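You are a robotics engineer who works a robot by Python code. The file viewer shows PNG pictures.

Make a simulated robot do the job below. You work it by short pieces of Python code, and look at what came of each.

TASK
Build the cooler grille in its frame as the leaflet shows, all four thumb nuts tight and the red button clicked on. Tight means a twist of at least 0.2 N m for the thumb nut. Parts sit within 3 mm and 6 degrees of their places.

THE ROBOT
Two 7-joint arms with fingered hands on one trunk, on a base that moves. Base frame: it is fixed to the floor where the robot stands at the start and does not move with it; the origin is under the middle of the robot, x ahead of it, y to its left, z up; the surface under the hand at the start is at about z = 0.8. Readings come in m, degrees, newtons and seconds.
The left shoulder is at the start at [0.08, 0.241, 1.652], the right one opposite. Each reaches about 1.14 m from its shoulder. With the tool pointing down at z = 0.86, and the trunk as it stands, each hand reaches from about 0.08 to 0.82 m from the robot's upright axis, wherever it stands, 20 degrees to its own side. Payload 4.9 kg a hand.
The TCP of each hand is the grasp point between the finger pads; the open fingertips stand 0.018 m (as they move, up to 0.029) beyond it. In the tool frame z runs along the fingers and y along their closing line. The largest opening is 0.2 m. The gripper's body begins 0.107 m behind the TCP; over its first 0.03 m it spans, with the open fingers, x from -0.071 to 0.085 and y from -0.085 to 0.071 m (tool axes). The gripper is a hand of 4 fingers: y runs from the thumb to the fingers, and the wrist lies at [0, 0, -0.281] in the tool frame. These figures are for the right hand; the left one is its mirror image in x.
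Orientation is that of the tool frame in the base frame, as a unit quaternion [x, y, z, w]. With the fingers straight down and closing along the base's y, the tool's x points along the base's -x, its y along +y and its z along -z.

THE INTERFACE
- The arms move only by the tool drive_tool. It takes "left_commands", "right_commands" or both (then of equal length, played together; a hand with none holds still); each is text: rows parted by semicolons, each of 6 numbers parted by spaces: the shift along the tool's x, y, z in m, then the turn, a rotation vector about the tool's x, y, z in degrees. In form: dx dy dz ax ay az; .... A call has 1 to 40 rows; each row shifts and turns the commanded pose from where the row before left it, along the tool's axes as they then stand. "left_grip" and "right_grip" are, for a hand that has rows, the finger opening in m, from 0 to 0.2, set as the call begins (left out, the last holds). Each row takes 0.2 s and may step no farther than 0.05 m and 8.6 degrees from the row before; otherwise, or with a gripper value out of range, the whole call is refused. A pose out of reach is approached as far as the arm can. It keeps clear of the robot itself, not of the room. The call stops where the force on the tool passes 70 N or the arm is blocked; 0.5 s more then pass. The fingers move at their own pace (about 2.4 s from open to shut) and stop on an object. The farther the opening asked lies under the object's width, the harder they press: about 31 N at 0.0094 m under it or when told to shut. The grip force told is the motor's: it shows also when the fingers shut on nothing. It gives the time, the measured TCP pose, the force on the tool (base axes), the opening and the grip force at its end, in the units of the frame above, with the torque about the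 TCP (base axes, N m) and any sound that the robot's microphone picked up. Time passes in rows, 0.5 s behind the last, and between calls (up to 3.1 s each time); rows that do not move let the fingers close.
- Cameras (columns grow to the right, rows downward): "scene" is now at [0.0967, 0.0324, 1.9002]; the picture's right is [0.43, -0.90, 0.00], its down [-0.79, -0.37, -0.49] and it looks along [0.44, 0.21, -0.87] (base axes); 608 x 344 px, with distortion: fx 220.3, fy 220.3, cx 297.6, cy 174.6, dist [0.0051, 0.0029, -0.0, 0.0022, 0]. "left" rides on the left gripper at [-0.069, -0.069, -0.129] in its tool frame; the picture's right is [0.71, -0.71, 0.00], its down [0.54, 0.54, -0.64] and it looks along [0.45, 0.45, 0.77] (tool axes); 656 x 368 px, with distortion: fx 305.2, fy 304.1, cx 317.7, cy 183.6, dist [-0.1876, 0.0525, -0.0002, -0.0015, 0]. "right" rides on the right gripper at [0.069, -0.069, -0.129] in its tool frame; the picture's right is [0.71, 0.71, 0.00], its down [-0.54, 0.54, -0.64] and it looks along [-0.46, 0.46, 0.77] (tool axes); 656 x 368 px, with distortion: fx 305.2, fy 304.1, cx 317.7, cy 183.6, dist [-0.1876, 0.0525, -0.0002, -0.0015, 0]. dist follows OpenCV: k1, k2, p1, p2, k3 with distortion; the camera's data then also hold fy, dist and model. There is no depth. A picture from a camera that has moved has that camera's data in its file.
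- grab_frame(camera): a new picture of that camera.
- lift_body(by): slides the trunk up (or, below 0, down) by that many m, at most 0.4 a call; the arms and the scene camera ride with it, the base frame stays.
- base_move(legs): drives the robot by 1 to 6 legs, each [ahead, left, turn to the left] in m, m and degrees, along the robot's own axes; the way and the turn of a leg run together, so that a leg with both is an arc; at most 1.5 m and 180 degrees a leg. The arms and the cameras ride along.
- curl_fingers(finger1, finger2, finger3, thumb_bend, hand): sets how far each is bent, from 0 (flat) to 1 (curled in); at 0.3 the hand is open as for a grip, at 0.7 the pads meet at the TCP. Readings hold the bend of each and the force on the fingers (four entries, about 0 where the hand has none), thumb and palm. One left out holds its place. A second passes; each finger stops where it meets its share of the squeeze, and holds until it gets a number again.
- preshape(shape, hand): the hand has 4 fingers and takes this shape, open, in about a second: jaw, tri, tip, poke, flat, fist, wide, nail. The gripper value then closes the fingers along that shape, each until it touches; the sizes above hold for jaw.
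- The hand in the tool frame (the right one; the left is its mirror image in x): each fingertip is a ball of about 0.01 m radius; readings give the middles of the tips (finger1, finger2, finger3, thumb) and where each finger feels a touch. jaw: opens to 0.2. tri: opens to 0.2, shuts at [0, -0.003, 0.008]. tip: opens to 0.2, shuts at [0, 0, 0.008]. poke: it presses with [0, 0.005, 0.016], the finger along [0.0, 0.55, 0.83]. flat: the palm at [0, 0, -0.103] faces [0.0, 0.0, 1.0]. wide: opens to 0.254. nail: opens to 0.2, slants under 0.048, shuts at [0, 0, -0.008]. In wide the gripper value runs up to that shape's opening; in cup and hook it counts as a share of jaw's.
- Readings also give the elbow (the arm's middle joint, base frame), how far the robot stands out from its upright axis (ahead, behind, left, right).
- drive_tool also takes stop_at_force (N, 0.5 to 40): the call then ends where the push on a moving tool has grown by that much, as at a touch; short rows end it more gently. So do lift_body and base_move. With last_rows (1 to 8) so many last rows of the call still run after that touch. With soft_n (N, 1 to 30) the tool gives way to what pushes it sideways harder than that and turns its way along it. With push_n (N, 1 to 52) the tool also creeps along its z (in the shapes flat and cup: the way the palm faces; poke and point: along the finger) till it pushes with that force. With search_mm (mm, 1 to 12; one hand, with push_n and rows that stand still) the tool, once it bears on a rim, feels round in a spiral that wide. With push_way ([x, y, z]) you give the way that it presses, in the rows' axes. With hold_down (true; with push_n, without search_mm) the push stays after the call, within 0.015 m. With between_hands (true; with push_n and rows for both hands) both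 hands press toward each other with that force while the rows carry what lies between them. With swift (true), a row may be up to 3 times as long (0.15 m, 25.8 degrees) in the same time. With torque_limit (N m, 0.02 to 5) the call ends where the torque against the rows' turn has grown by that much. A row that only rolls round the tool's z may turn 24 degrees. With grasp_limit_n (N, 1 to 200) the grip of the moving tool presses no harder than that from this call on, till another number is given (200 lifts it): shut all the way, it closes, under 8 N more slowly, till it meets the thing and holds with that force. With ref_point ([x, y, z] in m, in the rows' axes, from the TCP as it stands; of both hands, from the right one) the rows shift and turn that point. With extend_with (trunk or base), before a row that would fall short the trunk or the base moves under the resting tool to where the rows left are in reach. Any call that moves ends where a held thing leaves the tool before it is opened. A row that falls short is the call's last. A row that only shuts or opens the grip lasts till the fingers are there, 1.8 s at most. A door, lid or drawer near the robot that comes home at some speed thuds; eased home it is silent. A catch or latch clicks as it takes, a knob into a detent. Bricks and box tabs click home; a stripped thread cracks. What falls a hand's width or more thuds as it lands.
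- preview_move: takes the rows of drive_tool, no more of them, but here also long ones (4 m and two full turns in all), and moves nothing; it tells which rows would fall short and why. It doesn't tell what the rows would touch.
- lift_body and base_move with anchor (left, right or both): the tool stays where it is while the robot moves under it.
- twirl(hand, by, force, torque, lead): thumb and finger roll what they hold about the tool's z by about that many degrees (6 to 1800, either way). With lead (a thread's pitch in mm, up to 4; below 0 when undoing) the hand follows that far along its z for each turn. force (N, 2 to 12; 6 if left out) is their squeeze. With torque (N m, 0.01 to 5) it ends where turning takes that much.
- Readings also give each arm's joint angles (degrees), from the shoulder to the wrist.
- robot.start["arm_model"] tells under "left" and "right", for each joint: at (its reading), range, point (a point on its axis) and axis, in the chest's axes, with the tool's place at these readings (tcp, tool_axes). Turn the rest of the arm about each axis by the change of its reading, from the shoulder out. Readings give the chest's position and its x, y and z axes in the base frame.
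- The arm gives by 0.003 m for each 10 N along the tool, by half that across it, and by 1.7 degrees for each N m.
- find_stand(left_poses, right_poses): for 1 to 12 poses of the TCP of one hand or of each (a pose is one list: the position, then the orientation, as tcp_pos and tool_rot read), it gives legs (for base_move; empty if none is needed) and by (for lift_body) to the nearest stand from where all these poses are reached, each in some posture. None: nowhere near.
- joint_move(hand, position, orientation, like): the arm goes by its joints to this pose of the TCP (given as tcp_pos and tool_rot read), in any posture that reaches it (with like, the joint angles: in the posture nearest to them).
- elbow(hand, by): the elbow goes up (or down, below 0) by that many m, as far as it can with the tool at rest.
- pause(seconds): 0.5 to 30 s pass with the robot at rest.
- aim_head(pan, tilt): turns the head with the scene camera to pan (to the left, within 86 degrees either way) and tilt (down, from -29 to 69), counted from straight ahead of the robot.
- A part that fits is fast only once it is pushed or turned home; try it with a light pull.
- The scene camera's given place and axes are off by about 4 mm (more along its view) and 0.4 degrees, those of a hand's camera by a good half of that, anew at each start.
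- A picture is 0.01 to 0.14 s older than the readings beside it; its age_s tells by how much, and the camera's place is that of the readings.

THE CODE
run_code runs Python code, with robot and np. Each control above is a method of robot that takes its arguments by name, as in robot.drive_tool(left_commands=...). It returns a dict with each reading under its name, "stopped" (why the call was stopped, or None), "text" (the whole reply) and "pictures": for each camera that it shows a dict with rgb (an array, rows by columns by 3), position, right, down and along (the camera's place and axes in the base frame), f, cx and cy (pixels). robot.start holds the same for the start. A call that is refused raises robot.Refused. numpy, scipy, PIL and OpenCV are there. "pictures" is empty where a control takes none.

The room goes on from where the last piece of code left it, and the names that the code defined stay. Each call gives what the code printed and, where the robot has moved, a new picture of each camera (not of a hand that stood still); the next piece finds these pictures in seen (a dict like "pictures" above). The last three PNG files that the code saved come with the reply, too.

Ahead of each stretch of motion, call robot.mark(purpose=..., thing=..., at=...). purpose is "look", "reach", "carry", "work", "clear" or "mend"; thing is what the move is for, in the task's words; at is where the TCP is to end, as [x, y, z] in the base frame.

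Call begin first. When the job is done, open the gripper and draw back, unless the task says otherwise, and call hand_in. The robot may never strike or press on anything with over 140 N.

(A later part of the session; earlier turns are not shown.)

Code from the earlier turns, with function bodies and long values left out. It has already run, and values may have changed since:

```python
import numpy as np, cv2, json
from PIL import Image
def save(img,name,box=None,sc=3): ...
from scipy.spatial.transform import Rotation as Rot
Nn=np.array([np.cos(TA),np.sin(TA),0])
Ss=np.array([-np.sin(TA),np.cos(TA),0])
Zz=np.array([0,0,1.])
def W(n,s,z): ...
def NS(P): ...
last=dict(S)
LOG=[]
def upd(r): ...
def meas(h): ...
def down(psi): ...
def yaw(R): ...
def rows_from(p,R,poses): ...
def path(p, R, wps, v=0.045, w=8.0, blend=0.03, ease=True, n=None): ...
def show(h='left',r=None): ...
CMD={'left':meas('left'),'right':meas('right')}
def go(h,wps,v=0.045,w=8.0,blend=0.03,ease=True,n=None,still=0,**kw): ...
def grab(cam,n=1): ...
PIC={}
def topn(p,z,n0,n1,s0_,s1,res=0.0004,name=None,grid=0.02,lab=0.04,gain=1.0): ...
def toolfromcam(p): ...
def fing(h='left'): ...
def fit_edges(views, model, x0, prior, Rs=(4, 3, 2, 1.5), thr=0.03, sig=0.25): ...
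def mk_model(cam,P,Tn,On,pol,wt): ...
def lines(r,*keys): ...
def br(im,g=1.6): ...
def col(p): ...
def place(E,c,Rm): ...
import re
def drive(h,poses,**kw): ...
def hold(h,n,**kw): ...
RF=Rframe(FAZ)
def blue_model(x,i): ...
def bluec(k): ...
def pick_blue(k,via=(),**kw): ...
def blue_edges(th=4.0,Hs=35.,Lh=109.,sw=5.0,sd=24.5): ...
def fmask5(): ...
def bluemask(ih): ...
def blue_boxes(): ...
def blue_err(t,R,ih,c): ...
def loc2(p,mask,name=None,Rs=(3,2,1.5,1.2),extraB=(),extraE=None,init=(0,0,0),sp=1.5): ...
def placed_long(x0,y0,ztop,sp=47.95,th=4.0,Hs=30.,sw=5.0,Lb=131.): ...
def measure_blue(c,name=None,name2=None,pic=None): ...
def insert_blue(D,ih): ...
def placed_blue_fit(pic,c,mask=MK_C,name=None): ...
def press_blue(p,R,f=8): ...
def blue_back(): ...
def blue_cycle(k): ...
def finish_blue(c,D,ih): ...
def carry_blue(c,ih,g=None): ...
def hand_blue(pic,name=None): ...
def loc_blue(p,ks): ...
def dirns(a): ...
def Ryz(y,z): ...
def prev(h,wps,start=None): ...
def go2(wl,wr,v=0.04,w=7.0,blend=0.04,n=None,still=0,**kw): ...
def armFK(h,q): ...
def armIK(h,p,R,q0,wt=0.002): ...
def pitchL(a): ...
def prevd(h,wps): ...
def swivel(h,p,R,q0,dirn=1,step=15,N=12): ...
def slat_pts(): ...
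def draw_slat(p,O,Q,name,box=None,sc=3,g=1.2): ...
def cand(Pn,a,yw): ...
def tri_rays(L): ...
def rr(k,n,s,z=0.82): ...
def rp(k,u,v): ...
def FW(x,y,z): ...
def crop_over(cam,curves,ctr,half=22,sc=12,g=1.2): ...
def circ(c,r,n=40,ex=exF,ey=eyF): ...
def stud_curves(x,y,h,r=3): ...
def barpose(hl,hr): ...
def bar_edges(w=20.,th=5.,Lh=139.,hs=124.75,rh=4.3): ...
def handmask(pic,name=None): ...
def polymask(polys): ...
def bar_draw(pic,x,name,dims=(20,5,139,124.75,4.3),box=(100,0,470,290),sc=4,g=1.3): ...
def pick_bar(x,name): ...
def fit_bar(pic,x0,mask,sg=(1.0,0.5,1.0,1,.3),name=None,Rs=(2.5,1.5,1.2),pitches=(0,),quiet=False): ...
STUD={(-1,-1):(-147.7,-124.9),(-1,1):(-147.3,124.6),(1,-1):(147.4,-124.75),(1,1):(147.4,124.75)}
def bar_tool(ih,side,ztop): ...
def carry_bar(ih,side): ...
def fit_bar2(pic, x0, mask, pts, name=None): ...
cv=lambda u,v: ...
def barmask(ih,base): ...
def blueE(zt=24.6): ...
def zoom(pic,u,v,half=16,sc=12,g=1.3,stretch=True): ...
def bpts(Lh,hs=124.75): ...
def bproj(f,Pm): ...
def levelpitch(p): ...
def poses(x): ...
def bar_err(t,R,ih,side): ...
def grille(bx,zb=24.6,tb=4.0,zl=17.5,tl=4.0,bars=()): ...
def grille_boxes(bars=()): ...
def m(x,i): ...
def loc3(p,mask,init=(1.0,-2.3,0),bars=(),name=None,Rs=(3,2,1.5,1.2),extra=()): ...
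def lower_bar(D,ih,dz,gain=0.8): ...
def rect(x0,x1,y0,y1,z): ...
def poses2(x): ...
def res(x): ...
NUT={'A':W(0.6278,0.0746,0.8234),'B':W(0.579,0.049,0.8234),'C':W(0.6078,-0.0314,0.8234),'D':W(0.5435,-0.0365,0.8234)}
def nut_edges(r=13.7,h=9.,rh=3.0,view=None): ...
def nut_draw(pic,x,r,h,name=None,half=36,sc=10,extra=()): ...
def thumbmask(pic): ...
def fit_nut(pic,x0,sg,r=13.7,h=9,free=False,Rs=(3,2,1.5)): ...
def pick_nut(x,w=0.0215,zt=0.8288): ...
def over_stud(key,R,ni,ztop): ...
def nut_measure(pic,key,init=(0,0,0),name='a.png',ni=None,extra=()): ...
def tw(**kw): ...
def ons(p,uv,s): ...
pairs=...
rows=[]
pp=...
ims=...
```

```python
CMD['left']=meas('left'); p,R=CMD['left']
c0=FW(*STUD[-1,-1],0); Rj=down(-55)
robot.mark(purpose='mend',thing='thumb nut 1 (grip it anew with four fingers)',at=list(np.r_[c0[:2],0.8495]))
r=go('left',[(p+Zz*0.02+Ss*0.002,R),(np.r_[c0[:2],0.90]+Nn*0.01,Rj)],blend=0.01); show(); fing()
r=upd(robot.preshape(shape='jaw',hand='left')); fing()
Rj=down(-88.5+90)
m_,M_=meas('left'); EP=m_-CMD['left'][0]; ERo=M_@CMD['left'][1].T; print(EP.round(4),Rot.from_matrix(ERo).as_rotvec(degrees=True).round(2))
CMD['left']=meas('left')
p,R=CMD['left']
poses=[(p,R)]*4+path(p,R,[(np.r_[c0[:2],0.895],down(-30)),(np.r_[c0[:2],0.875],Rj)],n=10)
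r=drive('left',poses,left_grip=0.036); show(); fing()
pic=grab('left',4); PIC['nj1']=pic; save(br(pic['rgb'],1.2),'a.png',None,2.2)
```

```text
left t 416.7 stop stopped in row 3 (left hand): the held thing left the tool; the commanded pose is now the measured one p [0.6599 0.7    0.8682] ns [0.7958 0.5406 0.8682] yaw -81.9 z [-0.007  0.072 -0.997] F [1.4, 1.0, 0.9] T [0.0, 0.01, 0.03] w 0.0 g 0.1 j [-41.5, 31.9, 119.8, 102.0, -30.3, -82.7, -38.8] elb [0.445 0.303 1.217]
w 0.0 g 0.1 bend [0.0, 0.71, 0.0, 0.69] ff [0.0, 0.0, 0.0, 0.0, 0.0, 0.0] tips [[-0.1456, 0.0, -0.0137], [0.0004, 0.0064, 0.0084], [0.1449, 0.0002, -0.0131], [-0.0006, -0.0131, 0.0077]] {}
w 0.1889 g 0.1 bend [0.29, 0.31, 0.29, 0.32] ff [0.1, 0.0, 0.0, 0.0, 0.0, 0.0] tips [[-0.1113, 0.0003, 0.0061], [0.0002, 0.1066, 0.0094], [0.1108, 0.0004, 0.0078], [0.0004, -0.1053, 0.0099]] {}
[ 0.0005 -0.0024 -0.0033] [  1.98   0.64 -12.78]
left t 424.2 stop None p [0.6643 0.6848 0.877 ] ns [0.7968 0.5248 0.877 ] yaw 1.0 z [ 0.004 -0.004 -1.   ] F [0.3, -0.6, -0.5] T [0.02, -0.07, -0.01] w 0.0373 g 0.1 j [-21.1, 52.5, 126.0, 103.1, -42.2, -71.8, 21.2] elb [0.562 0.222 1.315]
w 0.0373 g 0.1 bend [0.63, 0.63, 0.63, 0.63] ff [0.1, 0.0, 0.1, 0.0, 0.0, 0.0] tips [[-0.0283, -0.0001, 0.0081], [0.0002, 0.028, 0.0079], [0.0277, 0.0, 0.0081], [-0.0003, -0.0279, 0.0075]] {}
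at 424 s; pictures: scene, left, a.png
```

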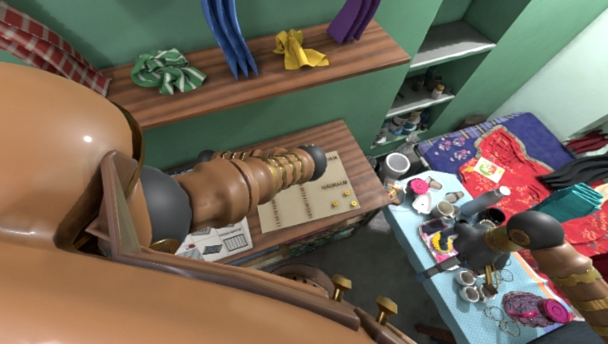

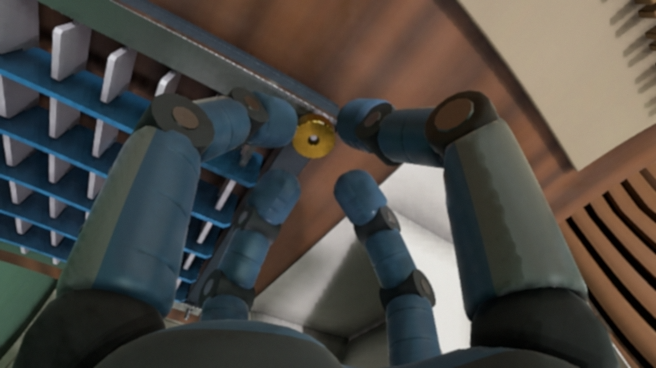

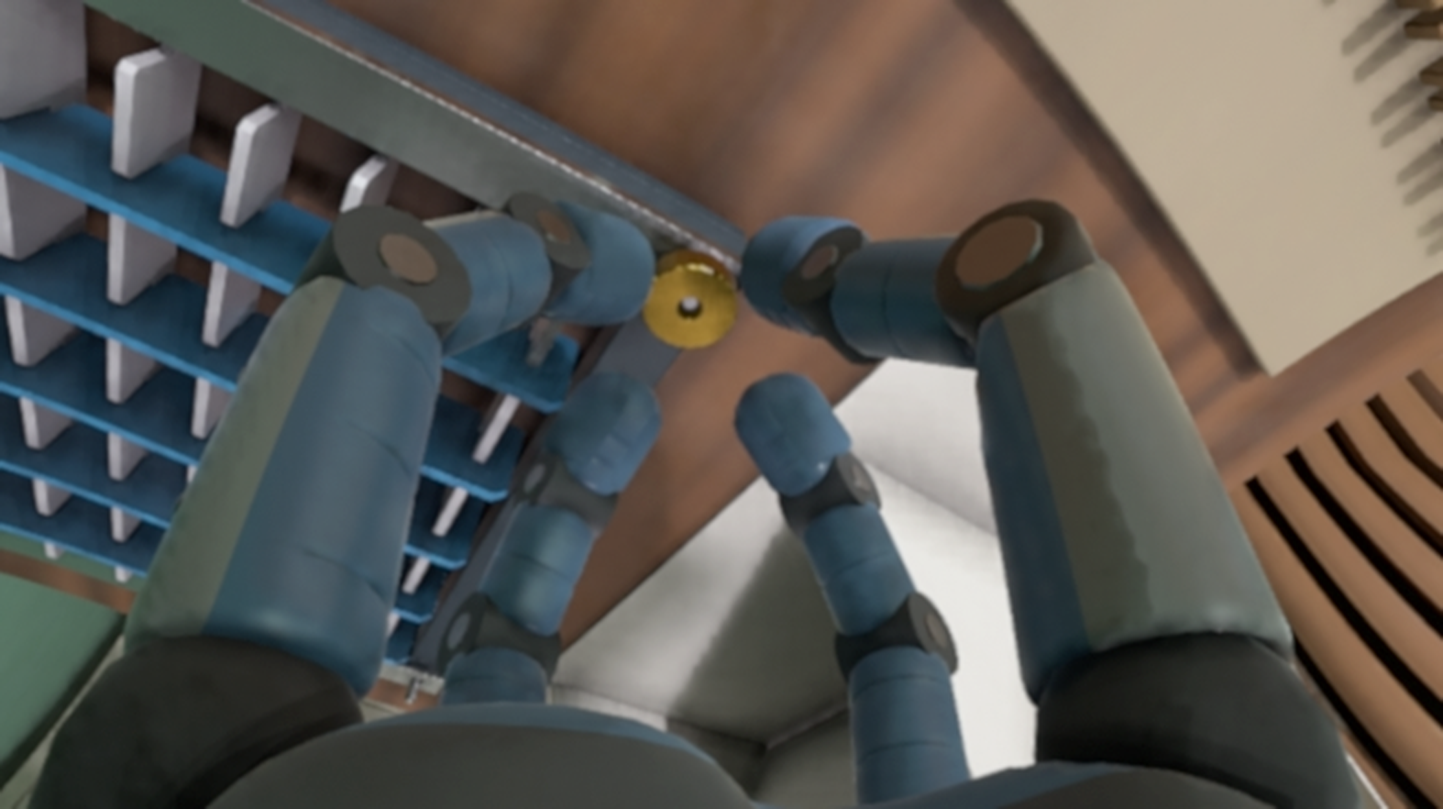

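```python
sc_=lambda L:[(u/2.2,v/2.2) for u,v in L]
MK_J=polymask([sc_([(0,809),(20,780),(115,620),(290,275),(325,205),(510,185),(660,220),(670,315),(555,340),(450,370),(400,690),(380,720)]),
 sc_([(430,705),(440,605),(500,475),(550,390),(620,355),(680,405),(625,525),(568,660),(560,710)]),
 sc_([(720,395),(780,360),(840,400),(892,475),(972,640),(978,775),(840,775),(822,640),(768,505)]),
 sc_([(715,250),(750,205),(850,205),(880,225),(940,222),(1000,185),(1080,200),(1120,260),(1305,640),(1370,809),(1020,809),(1000,660),(965,380),(850,370),(730,320)]),
 sc_([(200,809),(380,700),(560,692),(760,735),(840,770),(1030,750),(1030,809)]),[(286,110),(345,110),(345,186),(286,186)]])
def ring_center(pic,key,cam,z0,name=None,half=40):
    # height of the nut's top, with its axis on the stud (small sideways freedom)
    v=((cam['position']-FW(*STUD[key],0))@RF)[:2]; v/=np.linalg.norm(v); E=nut_edges(13.05,9,3.0,v); E[:,2]*=-1
    x0=np.array([0,0,z0]); best=None
    def m(x,i): return mk_model(cam,*place(E,FW(STUD[key][0]+x[0],STUD[key][1]+x[1],x[2]),RF))
    for dz in (-2,0,2):
        xs=x0+[0,0,dz]; x,sd,st,ms=fit_edges([(col(pic),thumbmask(pic))],m,xs,lambda x:np.tile((x-xs)/np.array([.4,.4,3])/3,9),Rs=(2.5,1.5,1.2),thr=0.01,sig=0.3)
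        q,n,ok,wt=ms[0]; res=np.abs(((m(x,0)[0]-q)*n).sum(1)); sc=(np.exp(-(res/0.5)**2)*wt)[ok].sum()
        if best is None or sc>best[0]: best=(sc,x,st)
    sc,x,st=best; c=FW(STUD[key][0]+x[0],STUD[key][1]+x[1],x[2]); print('nut on stud',x.round(2),st,round(sc,1))
    Cs=[(circ(FW(*STUD[key],20),0.002),(255,255,0)),(circ(c,0.01305),(255,0,0)),(circ(c,0.003),(255,0,0)),(circ(c-Zz*0.009,0.01305),(0,255,255))]
    if name: Image.fromarray(crop_over(cam,Cs,c-Zz*0.005,half,11,1.5)).save(name)
    return x,c
(t,R),cam=loc3(pic,MK_J,init=(-2,3,1),bars=(1,-1),name='b.png')
x,c=ring_center(pic,(-1,-1),cam,23,'a.png'); print('nut in tool',(R.T@(c-t)*1e3).round(2))
```

```text
frame [-2.98 -1.05  0.83  0.1  -0.1   0.13] [0.15 0.15 0.24] [(241, 0.25)] 96.8
nut on stud [ 0.71  0.57 22.9 ] [(56, 0.3)] 20.5
nut in tool [-2.47  1.64 27.99]
at 424 s; pictures: b.png, a.png
```

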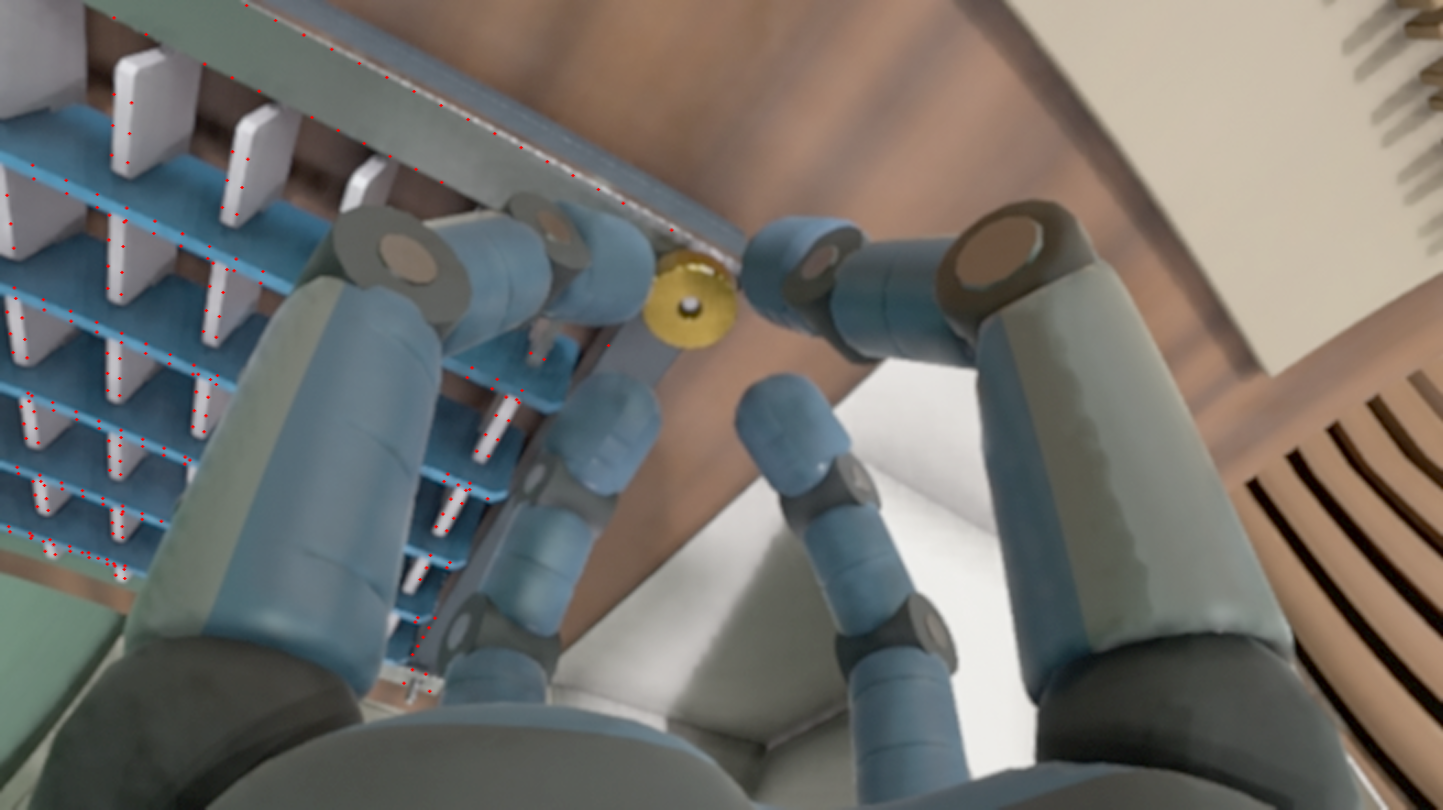

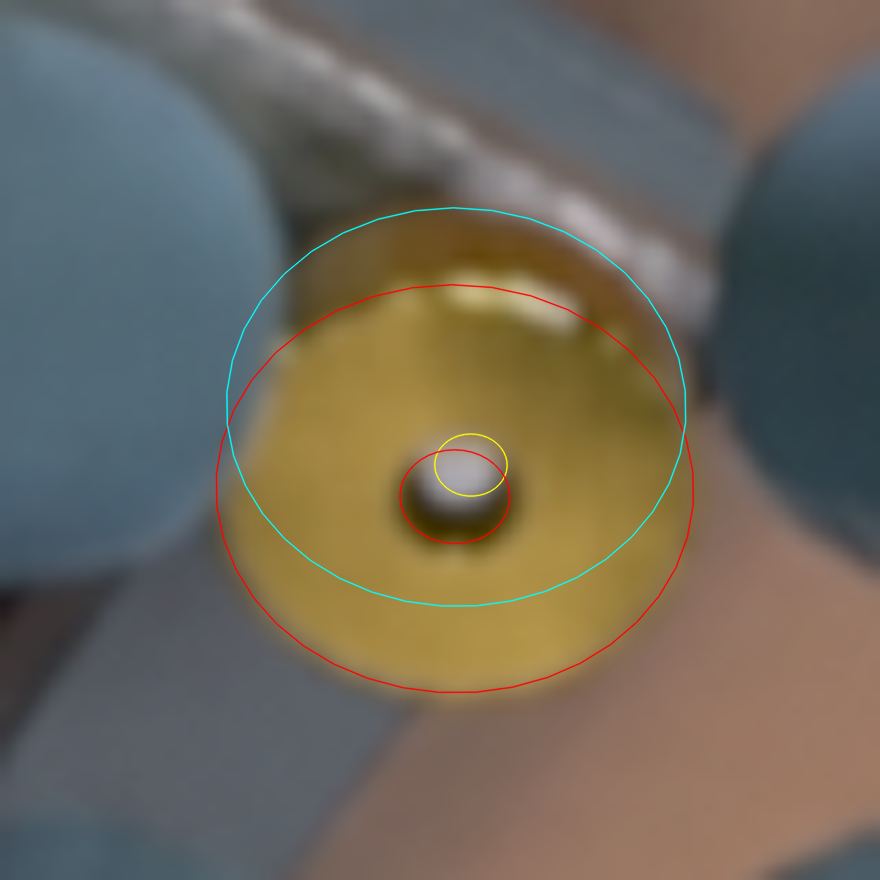

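```python
robot.mark(purpose='work',thing='thumb nut 1',at=[0.6645,0.687,0.8495])
p,R=CMD['left']; m_=meas('left')[0]; q=p+np.array([0.6644,0.6868,0.8497])-m_
r=go('left',[(np.r_[q[:2],q[2]+0.015],R),(q,R)],v=0.008,blend=0.004,ease=False,stop_at_force=3); show()
r=hold('left',3,left_grip=0.0225,grasp_limit_n=12); show(); fing(); lines(r,'mean')
pic=grab('left',3); save(br(pic['rgb'],1.3),'a.png',(200,60,440,260),4)
```

```text
left t 425.7 stop None p [0.6636 0.6868 0.8504] ns [0.7965 0.5269 0.8504] yaw 1.0 z [ 0.004 -0.004 -1.   ] F [-0.1, 0.0, 1.0] T [0.0, -0.05, 0.04] w 0.0373 g 0.0 j [-19.8, 51.1, 126.9, 99.2, -41.5, -69.0, 21.5] elb [0.569 0.235 1.311]
left t 428.0 stop None p [0.664  0.6865 0.8501] ns [0.7968 0.5265 0.8501] yaw 1.0 z [ 0.002 -0.002 -1.   ] F [2.2, 2.3, -0.6] T [-0.01, -0.04, -0.01] w 0.0266 g 12.2 j [-19.9, 51.2, 126.9, 99.2, -41.4, -68.9, 21.5] elb [0.567 0.232 1.311]
w 0.0266 g 12.2 bend [0.66, 0.66, 0.67, 0.65] ff [7.3, 6.6, 5.5, 0.0, 5.1, 0.1] tips [[-0.0213, 0.0005, 0.0068], [0.0008, 0.02, 0.0075], [0.0201, 0.0009, 0.0058], [0.0004, -0.0207, 0.007]] {'left_touch': [[-0.0141, 0.0001, 0.0065], [-0.0013, 0.0135, 0.0075], [0.0126, -0.0008, 0.006], [-0.0007, -0.0135, 0.0065]]}
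['left_mean force: [0.87, 0.65, 0.11]']
at 428 s; pictures: scene, left, a.png
```

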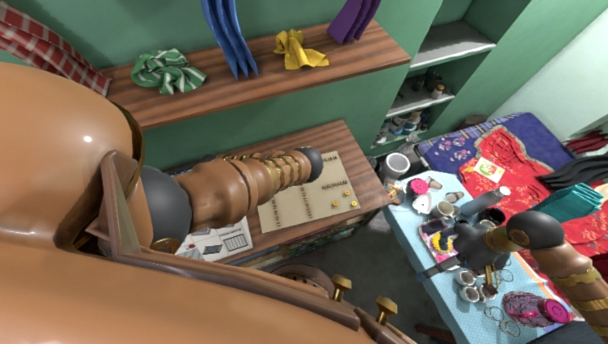

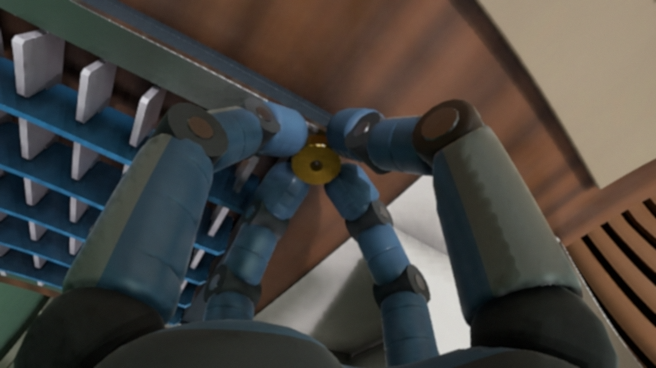

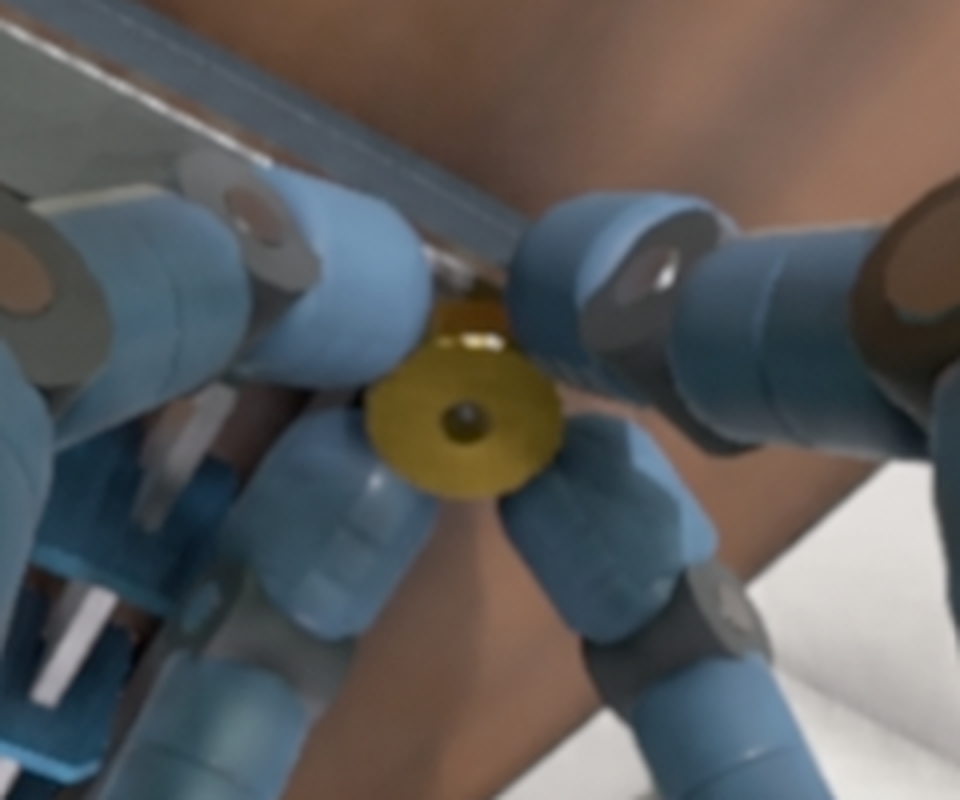

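```python
def rollrows(ang,step=20.,ease=True):
    n=int(np.ceil(abs(ang)/step+(1.0 if ease else 0))); sp=np.ones(n)
    if ease and n>=3: sp[0]=0.5; sp[-1]=0.5
    return list(sp/sp.sum()*ang)
def roll(ang,step=20.,pre=0,ease=True,**kw):
    p,R=CMD['left']; y0=yaw(meas('left')[1]); a=[0.]*pre+rollrows(ang,step,ease)
    r=upd(robot.drive_tool(left_commands=';'.join('0 0 0 0 0 %.3f'%v for v in a),**kw))
    done=ang
    if r['stopped']:
        k=re.search(r'row (\d+)',r['stopped']); nom=np.sum(a[:int(k.group(1))]) if k else ang
        done=nom+((y0-yaw(meas('left')[1])-nom+180)%360-180)
    CMD['left']=(p,R@Rot.from_rotvec([0,0,done],degrees=True).as_matrix()); r['done']=done
    return r
r=roll(188,step=16,torque_limit=0.15); print(r['done']); show(); fing()
pic=grab('left',4); PIC['nj2']=pic
(t,R),cam=loc3(pic,MK_J,init=(2,-2,1),bars=(1,-1),name='b.png')
x,c=ring_center(pic,(-1,-1),cam,22.5,'a.png'); print('nut in tool',(R.T@(c-t)*1e3).round(2))
```

```text
188
left t 431.0 stop None p [0.6647 0.6873 0.85  ] ns [0.7977 0.5271 0.85  ] yaw 172.8 z [ 0. -0. -1.] F [2.6, -1.2, 0.0] T [0.04, -0.03, 0.03] w 0.0269 g 11.8 j [-68.4, 13.9, 127.5, 98.9, -10.8, -90.2, -124.2] elb [0.396 0.43  1.172]
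w 0.0269 g 11.8 bend [0.67, 0.67, 0.67, 0.65] ff [8.7, 7.9, 7.5, 0.1, 8.2, 0.1] tips [[-0.0195, -0.0004, 0.0069], [-0.0007, 0.0186, 0.0063], [0.0187, 0.0014, 0.0063], [0.0, -0.0198, 0.0065]] {'left_touch': [[-0.0121, 0.0009, 0.0072], [0.0002, 0.0121, 0.0063], [0.0123, -0.0005, 0.0056], [-0.001, -0.0133, 0.0061]]}
frame [ 3.08 -4.52 -1.34  0.01 -0.17  0.19] [0.16 0.1  0.35] [(151, 0.24)] 65.3
nut on stud [ 0.52  1.27 23.86] [(25, 0.37)] 6.6
nut in tool [-2.7  -2.12 -1.8 ]
at 431 s; pictures: scene, left, b.png, a.png
```

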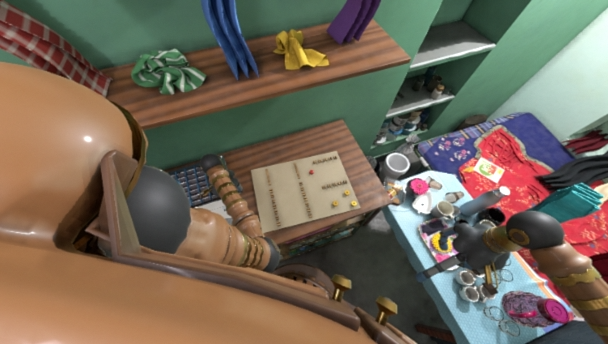

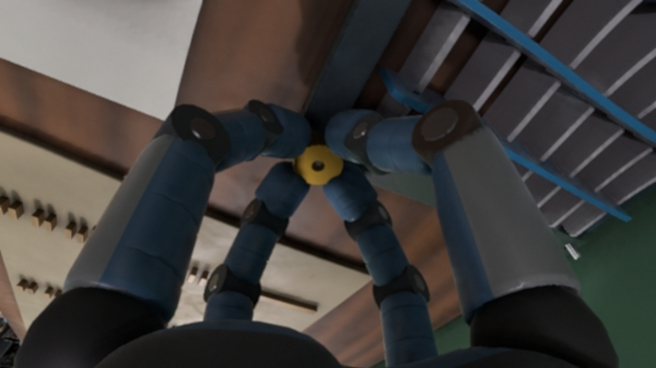

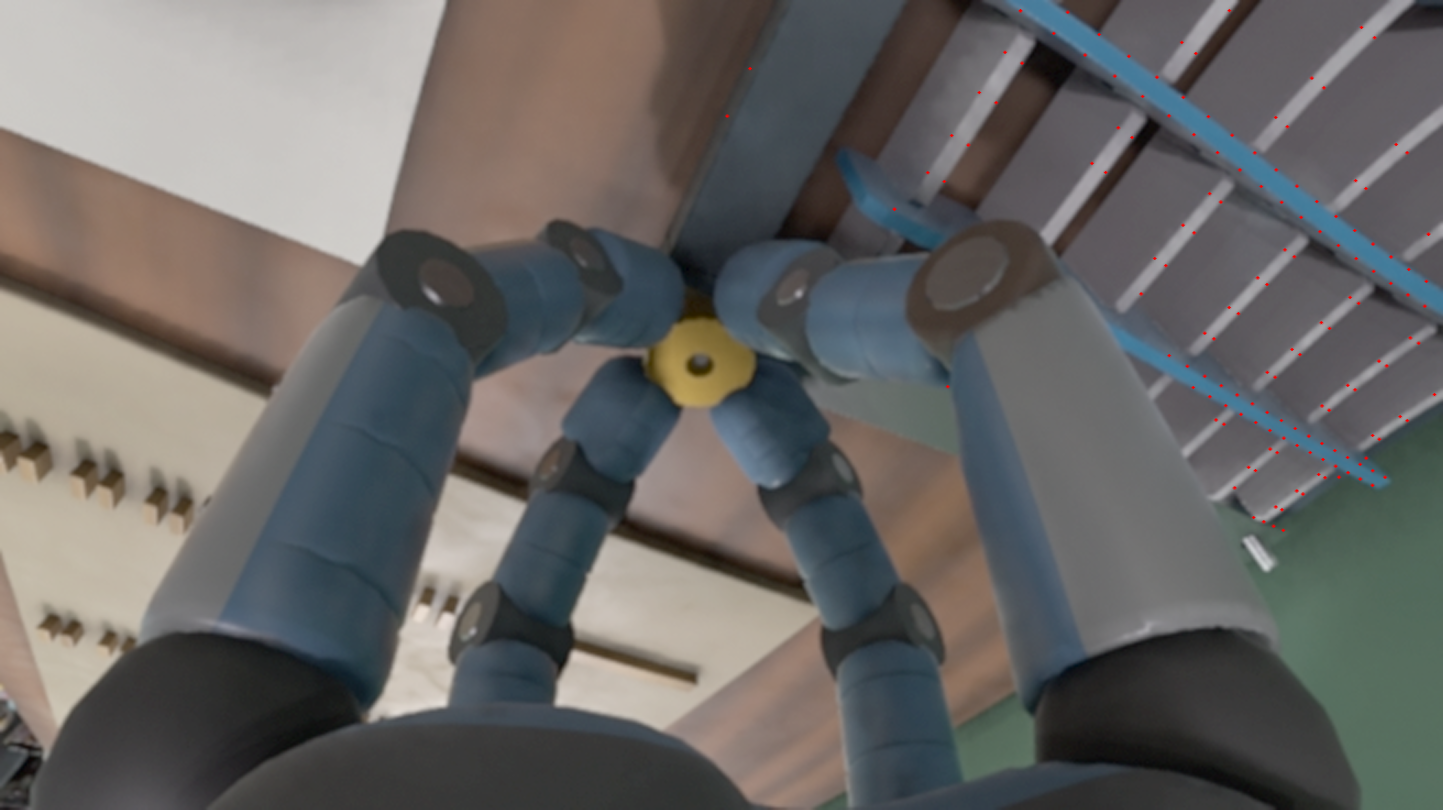

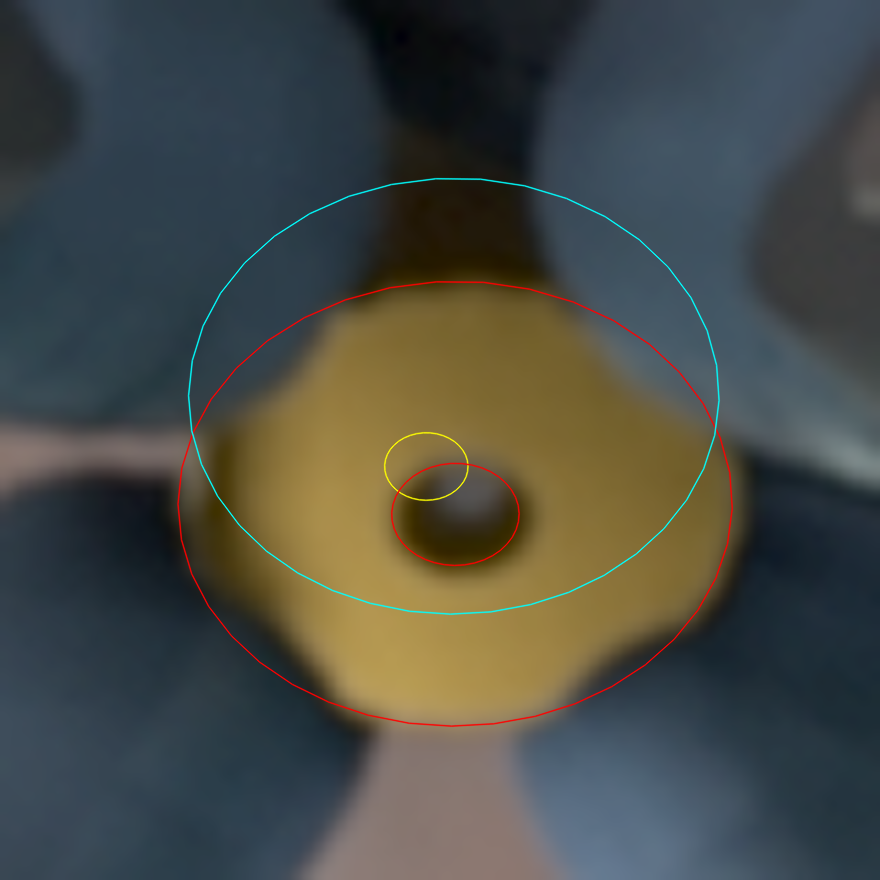

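```python
p,R=CMD['left']
r=go('left',[(p+Zz*0.002,R)],n=2,ease=False,still=3); show(); lines(r,'mean'); fing()
pic=grab('left',4); Image.fromarray(np.hstack([zoom(PIC['nj2'],318,160,30,10),zoom(pic,318,160,30,10)])).save('a.png')
```

```text
left t 432.1 stop None p [0.6646 0.6873 0.8504] ns [0.7976 0.5272 0.8504] yaw 173.1 z [ 0. -0. -1.] F [2.3, -0.1, -3.8] T [0.01, 0.01, -0.03] w 0.0268 g 12.0 j [-68.3, 14.0, 127.5, 99.0, -10.8, -90.3, -124.1] elb [0.396 0.43  1.172]
['left_mean force: [2.54, -0.33, -4.22]']
w 0.0268 g 12.0 bend [0.67, 0.67, 0.67, 0.65] ff [8.1, 7.0, 7.5, 0.1, 7.8, 0.1] tips [[-0.0195, -0.0004, 0.0069], [-0.0007, 0.0186, 0.0063], [0.0191, 0.0007, 0.0056], [0.0, -0.0198, 0.0065]] {'left_touch': [[-0.0117, 0.0007, 0.0068], [-0.0005, 0.0121, 0.0062], [0.0125, 0.0001, 0.0059], [-0.0009, -0.0124, 0.0063]]}
at 432 s; pictures: scene, a.png
```

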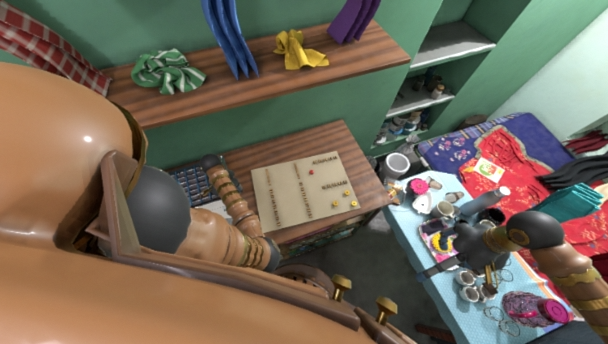

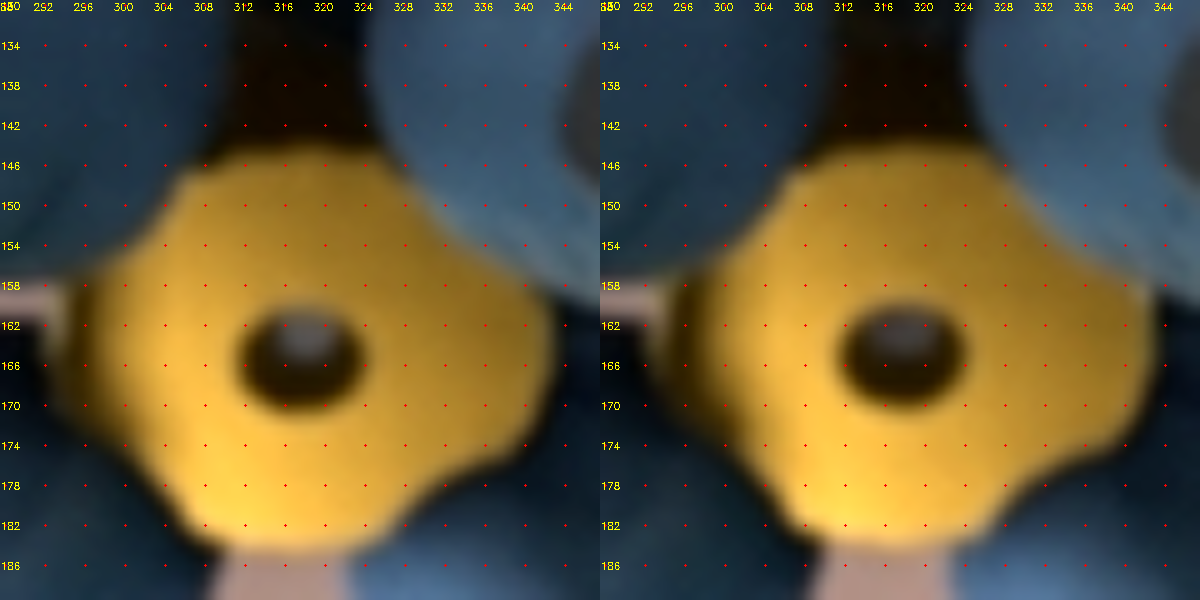

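```python
def back_stroke(ang,dxyz=(0,0,0),lift=0.011,w=0.034):
    p,R=CMD['left']; rz=lambda a:R@Rot.from_rotvec([0,0,-a],degrees=True).as_matrix(); d=np.array(dxyz,float)
    e=min(8.,ang/4); mid=ang-2*e-2*min(3,e); a0=min(3,e)
    poses=[(p,R),(p+Zz*lift*0.6,rz(a0)),(p+Zz*lift,rz(a0+e))]
    rows=rows_from(p,R,poses); n=int(np.ceil(mid/23.9)); rows+=['0 0 0 0 0 %.3f'%(-mid/n)]*n if n else []
    st=(p+Zz*lift,rz(a0+e+mid)); end=[(p+d+Zz*lift*0.7,rz(ang-a0)),(p+d+Zz*lift*0.2,rz(ang)),(p+d,rz(ang))]; rows+=rows_from(*st,end)
    r=upd(robot.drive_tool(left_commands=';'.join(rows),left_grip=w)); assert not r['stopped'],r['stopped']
    CMD['left']=end[-1]; return r
def brief(tag=''):
    p,R=meas('left'); print(tag,'t',last['time_s'],'p',p.round(4),'yaw %.0f'%yaw(R),'F',last['left_ft_force'],'Tz',last['left_torque'][2],'ff',last['left_finger forces'],'elb',NS(np.array(last['left_elbow'])).round(2),'j7',last['left_joint angles'][6],(LOG[-1].get('stopped') or '')[:90],LOG[-1].get('heard',''))
ims=[]; TURN=188
def cycle(ang,back,dxyz=(0,0,0),lim=0.12,step=20):
    global TURN
    back_stroke(back,dxyz); brief('open')
    assert max(last['left_finger forces'])<2.5 and np.linalg.norm(last['left_ft_force'])<4
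    ims.append(zoom(grab('left',2),317,158,24,7))
    r=roll(ang,step=step,pre=1,left_grip=0.0225,torque_limit=lim); TURN+=r['done']; brief('turned %.0f total %.0f'%(r['done'],TURN)); return r
r=cycle(196,196,(0.0004,0,-0.0022))
for k in range(2):
    if r['stopped']: break
    r=cycle(196,196)
Image.fromarray(np.hstack(ims)).save('a.png')
```

```text
open t 436.8 p [0.6648 0.6865 0.8492] yaw 9 F [-0.3, -0.1, 0.3] Tz 0.03 ff [0.1, 0.0, 0.0, 0.1, 0.0, 0.1] elb [0.59 0.23 1.32] j7 27.2  
turned 196 total 384 t 440.1 p [0.6648 0.6861 0.8493] yaw 173 F [3.7, 0.8, -0.1] Tz 0.02 ff [7.0, 7.8, 7.8, 0.0, 7.5, 0.0] elb [0.39 0.43 1.17] j7 -124.3  
open t 443.8 p [0.6648 0.6868 0.849 ] yaw 9 F [-0.2, 0.3, 0.1] Tz -0.01 ff [0.2, 0.0, 0.0, 0.0, 0.0, 0.0] elb [0.58 0.23 1.32] j7 27.7  
turned 196 total 580 t 447.1 p [0.6646 0.6863 0.8486] yaw 173 F [1.7, 0.1, -0.5] Tz 0.06 ff [7.3, 6.8, 8.7, 0.0, 6.0, 0.0] elb [0.39 0.44 1.17] j7 -124.0  
open t 450.8 p [0.6647 0.6859 0.8501] yaw 9 F [-0.5, -0.3, 0.0] Tz 0.01 ff [0.0, 0.0, 0.0, 0.1, 0.0, 0.0] elb [0.57 0.23 1.31] j7 28.9  
turned 196 total 776 t 454.1 p [0.6648 0.6866 0.8495] yaw 173 F [3.6, 0.8, -0.9] Tz 0.04 ff [5.9, 5.6, 6.6, 0.0, 6.1, 0.0] elb [0.39 0.43 1.17] j7 -123.7
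at 454 s; pictures: scene, a.png
```

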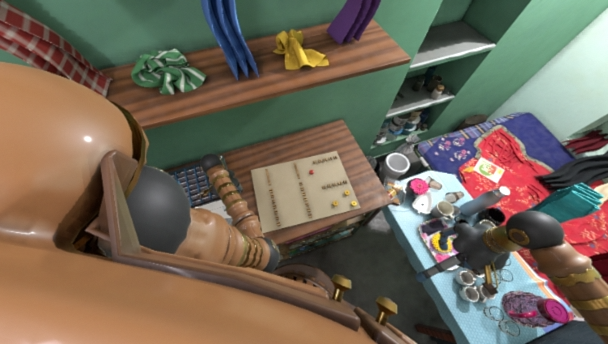

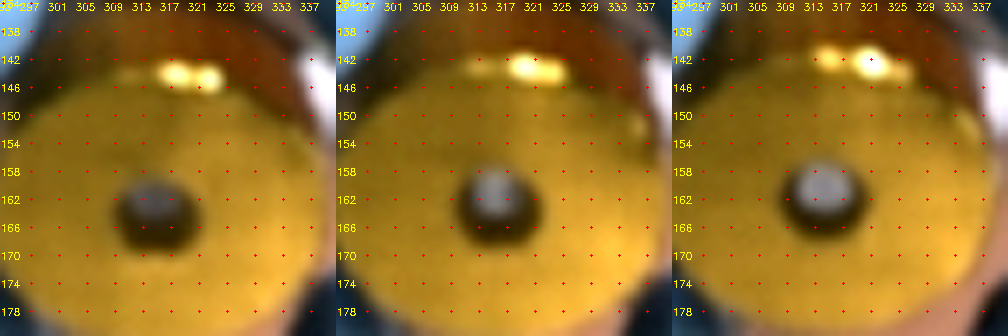

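```python
ims=[]
for k in range(6):
    r=cycle(196,196,(0.0003,0.0001,0) if k==0 else (0,0,0))
    if r['stopped']: break
Image.fromarray(np.vstack([np.hstack((ims+[ims[0]*0]*6)[:3]),np.hstack((ims+[ims[0]*0]*6)[3:6])])).save('a.png')
```

```text
open t 458.7 p [0.6619 0.6855 0.8484] yaw 9 F [0.0, -1.2, -0.6] Tz 0.02 ff [0.0, 0.0, 0.0, 0.0, 0.1, 0.1] elb [0.58 0.23 1.32] j7 28.1  
turned 196 total 972 t 461.8 p [0.6658 0.6871 0.8499] yaw 173 F [1.6, 0.4, -0.3] Tz 0.04 ff [7.1, 6.7, 6.4, 0.0, 7.4, 0.1] elb [0.39 0.43 1.17] j7 -124.2  
open t 465.5 p [0.6645 0.686  0.8504] yaw 10 F [-0.3, 0.0, 0.1] Tz -0.02 ff [0.0, 0.0, 0.0, 0.0, 0.0, 0.0] elb [0.57 0.23 1.32] j7 28.8  
turned 156 total 1128 t 468.5 p [0.6654 0.6864 0.8511] yaw -146 F [-0.5, 1.6, -0.4] Tz 0.13 ff [3.9, 3.6, 3.6, 0.1, 4.6, 0.0] elb [0.4  0.4  1.18] j7 -87.6 stopped in row 10 (left hand): the torque grew by the amount asked; the commanded pose is
at 469 s; pictures: scene, left, a.png
```

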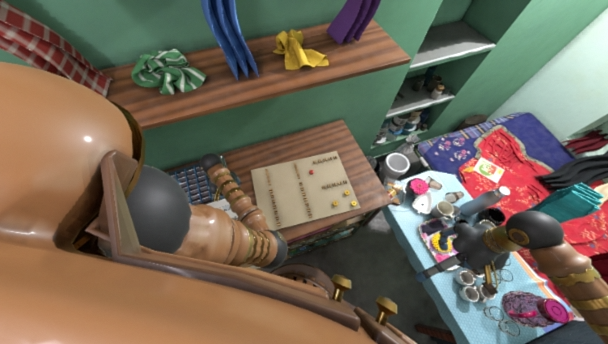

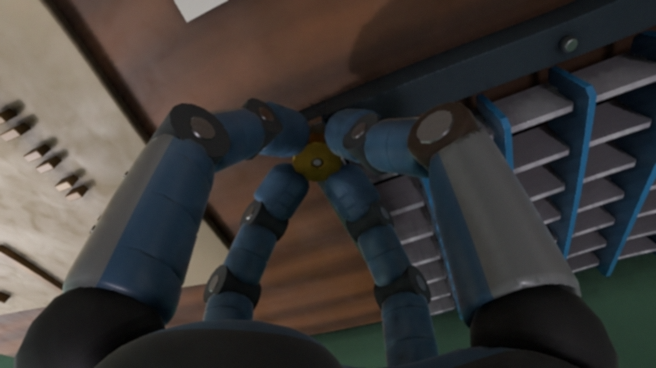

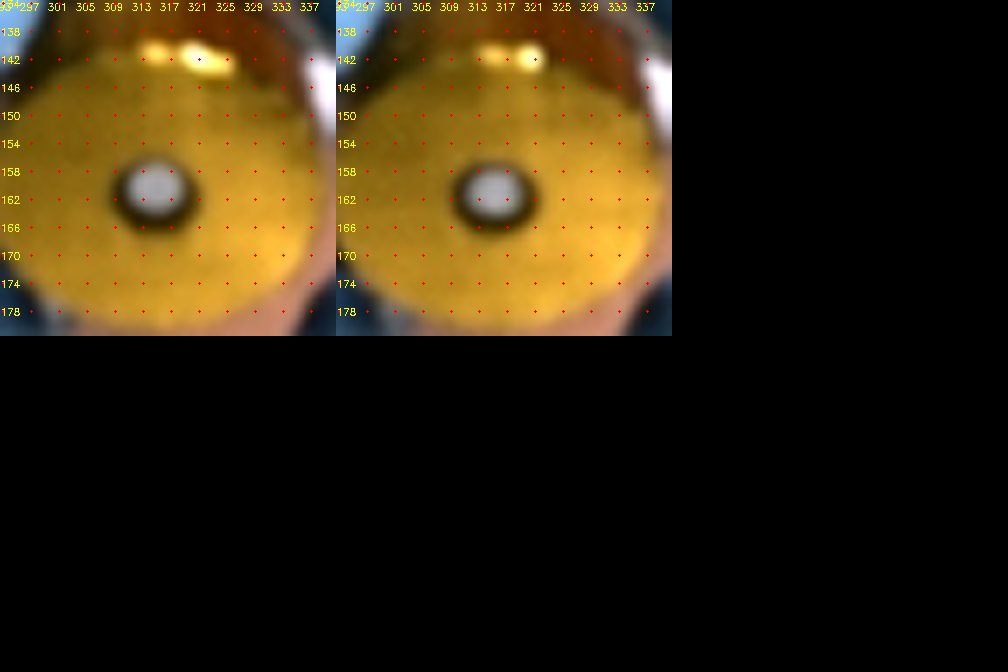

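```python
fing()
r=hold('left',3,left_grip=0.017,grasp_limit_n=24); brief('grip'); lines(r,'mean'); fing()
T0=last['left_torque'][2]
r=roll(45,step=3,ease=False,torque_limit=round(max(0.05,0.31-T0),2)); brief('tight %.1f'%r['done']); fing(); print(r['text'].split('\n')[-1])
print([robot.grab_frame(camera='left').get('left_torque') for i in range(3)])
```

```text
w 0.0247 g 5.7 bend [0.66, 0.66, 0.66, 0.65] ff [3.9, 3.6, 3.6, 0.1, 4.6, 0.0] tips [[-0.0204, -0.0004, 0.0073], [0.0008, 0.0205, 0.007], [0.021, 0.0015, 0.0062], [0.0003, -0.0199, 0.0081]] {'left_touch': [[-0.0128, -0.0019, 0.0076], [-0.0021, 0.0137, 0.007], [0.0129, 0.0021, 0.0051], [0.0026, -0.0122, 0.0075]]}
grip t 469.5 p [0.6654 0.686  0.8496] yaw -146 F [-1.7, 1.9, 0.7] Tz 0.25 ff [18.5, 18.6, 19.2, 0.1, 19.7, 0.0] elb [0.4  0.4  1.18] j7 -87.5  
['left_mean force: [-0.71, 0.96, 0.16]']
w 0.0249 g 23.7 bend [0.67, 0.67, 0.67, 0.65] ff [18.5, 18.6, 19.2, 0.1, 19.7, 0.0] tips [[-0.0195, 0.0001, 0.0061], [0.0007, 0.0194, 0.006], [0.0189, 0.0002, 0.0065], [-0.0001, -0.0179, 0.0076]] {'left_touch': [[-0.0114, -0.001, 0.0061], [-0.0013, 0.0131, 0.0068], [0.013, 0.0014, 0.0061], [0.0022, -0.0118, 0.007]]}
tight 10.8 t 471.0 p [0.6655 0.686  0.8495] yaw -157 F [-3.1, 1.6, 0.3] Tz 0.22 ff [19.3, 18.4, 19.4, 0.0, 21.0, 0.0] elb [0.4  0.41 1.18] j7 -96.8 stopped in row 5 (left hand): the torque grew by the amount asked; the commanded pose is n 
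w 0.0249 g 24.2 bend [0.67, 0.67, 0.67, 0.65] ff [19.3, 18.4, 19.4, 0.0, 21.0, 0.0] tips [[-0.0196, 0.0008, 0.0059], [0.0007, 0.0194, 0.006], [0.0189, 0.0002, 0.0065], [0.001, -0.019, 0.0063]] {'left_touch': [[-0.0127, -0.0006, 0.0057], [-0.0011, 0.0133, 0.006], [0.0125, 0.0024, 0.0055], [0.0021, -0.0126, 0.0077]]}
stopped in row 5 (left hand): the torque grew by the amount asked; the commanded pose is now the measured one
[None, None, None]
at 471 s; pictures: scene, left
```

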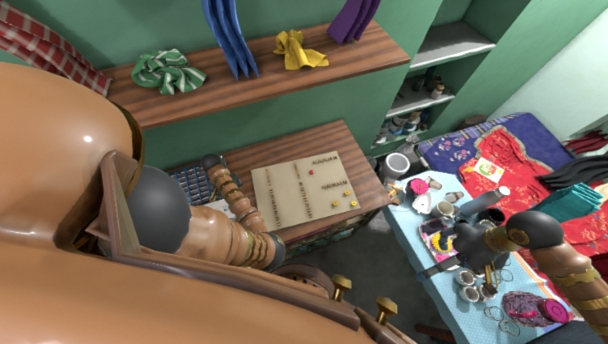

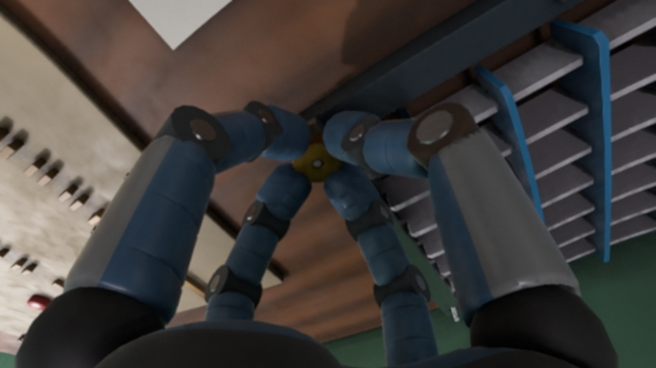

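```python
r=roll(24,step=2,ease=False,torque_limit=0.13); brief('tight %.1f'%r['done']); fing()
print([l for l in r['text'].split('\n') if 'torque' in l or 'heard' in l])
```

```text
tight 6.5 t 472.7 p [0.6655 0.6863 0.8493] yaw -163 F [-1.0, 0.4, 0.2] Tz 0.32 ff [20.0, 20.9, 20.9, 0.0, 22.9, 0.0] elb [0.4  0.42 1.17] j7 -102.4 stopped in row 5 (left hand): the torque grew by the amount asked; the commanded pose is n 
w 0.0258 g 24.4 bend [0.67, 0.67, 0.67, 0.65] ff [20.0, 20.9, 20.9, 0.0, 22.9, 0.0] tips [[-0.0196, 0.0008, 0.0059], [0.001, 0.0196, 0.0064], [0.0189, 0.0002, 0.0065], [0.0004, -0.0183, 0.0052]] {'left_touch': [[-0.0119, -0.0017, 0.0064], [-0.0006, 0.013, 0.0062], [0.0133, 0.0019, 0.0067], [0.0022, -0.0123, 0.0058]]}
['left_torque: [0.0, 0.01, 0.32]', 'right_torque: [-0.01, -0.01, -0.01]', 'stopped in row 5 (left hand): the torque grew by the amount asked; the commanded pose is now the measured one']
at 473 s; pictures: scene, left
```

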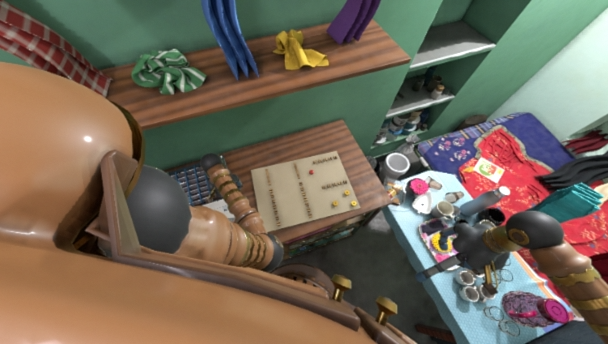

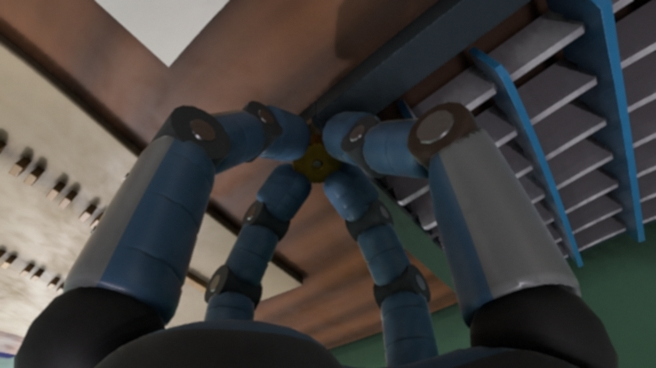

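```python
CMD['left']=meas('left'); p,R=CMD['left']; SREAL={(-1,-1):np.array([0.6652,0.6864])}; OFFR=SREAL[-1,-1]-FW(*STUD[-1,-1],0)[:2]; print(OFFR)
robot.mark(purpose='clear',thing='thumb nut 1',at=list(p+Zz*0.04))
r=hold('left',1,left_grip=0.033,grasp_limit_n=200); brief()
r=go('left',[(p+Zz*0.035,R)],v=0.015); brief()
pic=grab('left',4); PIC['n1done']=pic
(t,R),cam=loc3(pic,MK_J,init=(2,-2,0),bars=(1,-1)); x,c=ring_center(pic,(-1,-1),cam,20,'a.png',half=45)
Rn_=down(-70); g=np.r_[NUT['B'][:2],0.8288]+Rn_[:,0]*0.002
robot.mark(purpose='reach',thing='thumb nut 2',at=list(g))
wps=[(W(0.78,0.40,0.90),down(-140)),(g+Zz*0.06+Ss*0.03+Nn*0.02,Rn_),(g+Zz*0.030,Rn_)]
r=go('left',wps,blend=0.03,left_grip=0.038); show()
pic=grab('left',4); PIC['nh2']=pic
tt,RR_=toolfromcam(pic); XN=fit_nut(pic,RR_.T@(NUT['B']-tt)*1e3,(2,2,0.3),r=13.05,Rs=(4,3,2,1.5)); nut_draw(pic,XN,13.05,9,'b.png',half=45)
```

```text
[0.00205628 0.00120796]
 t 473.9 p [0.6655 0.6861 0.8493] yaw -164 F [0.2, 0.3, 0.0] Tz 0.0 ff [0.0, 0.1, 0.2, 0.0, 0.1, 0.0] elb [0.4  0.42 1.17] j7 -103.0  
 t 475.2 p [0.6641 0.6873 0.8841] yaw -164 F [-0.8, 0.0, -0.2] Tz 0.0 ff [0.0, 0.1, 0.0, 0.0, 0.1, 0.1] elb [0.39 0.41 1.17] j7 -103.6  
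frame [ 0.96 -5.25  2.11 -0.03  0.38  0.2 ] [0.16 0.17 0.33] [(217, 0.2)] 98.7
nut on stud [-0.5   0.16 22.88] [(48, 0.24)] 16.1
left t 478.8 stop None p [0.5449 0.178  0.8597] ns [0.5705 0.0558 0.8597] yaw -70.6 z [ 0.003 -0.007 -1.   ] F [0.9, 0.5, -0.2] T [0.0, -0.01, -0.01] w 0.0384 g 0.0 j [-70.3, 64.9, 128.2, 87.6, -60.1, -54.7, 16.4] elb [0.255 0.153 1.4  ]
nut [-7.83  7.35 36.52 13.05  9.  ] [0.15 0.15 0.28 0.01 0.01] [(44, 0.16)]
at 479 s; pictures: scene, left, a.png, b.png
```

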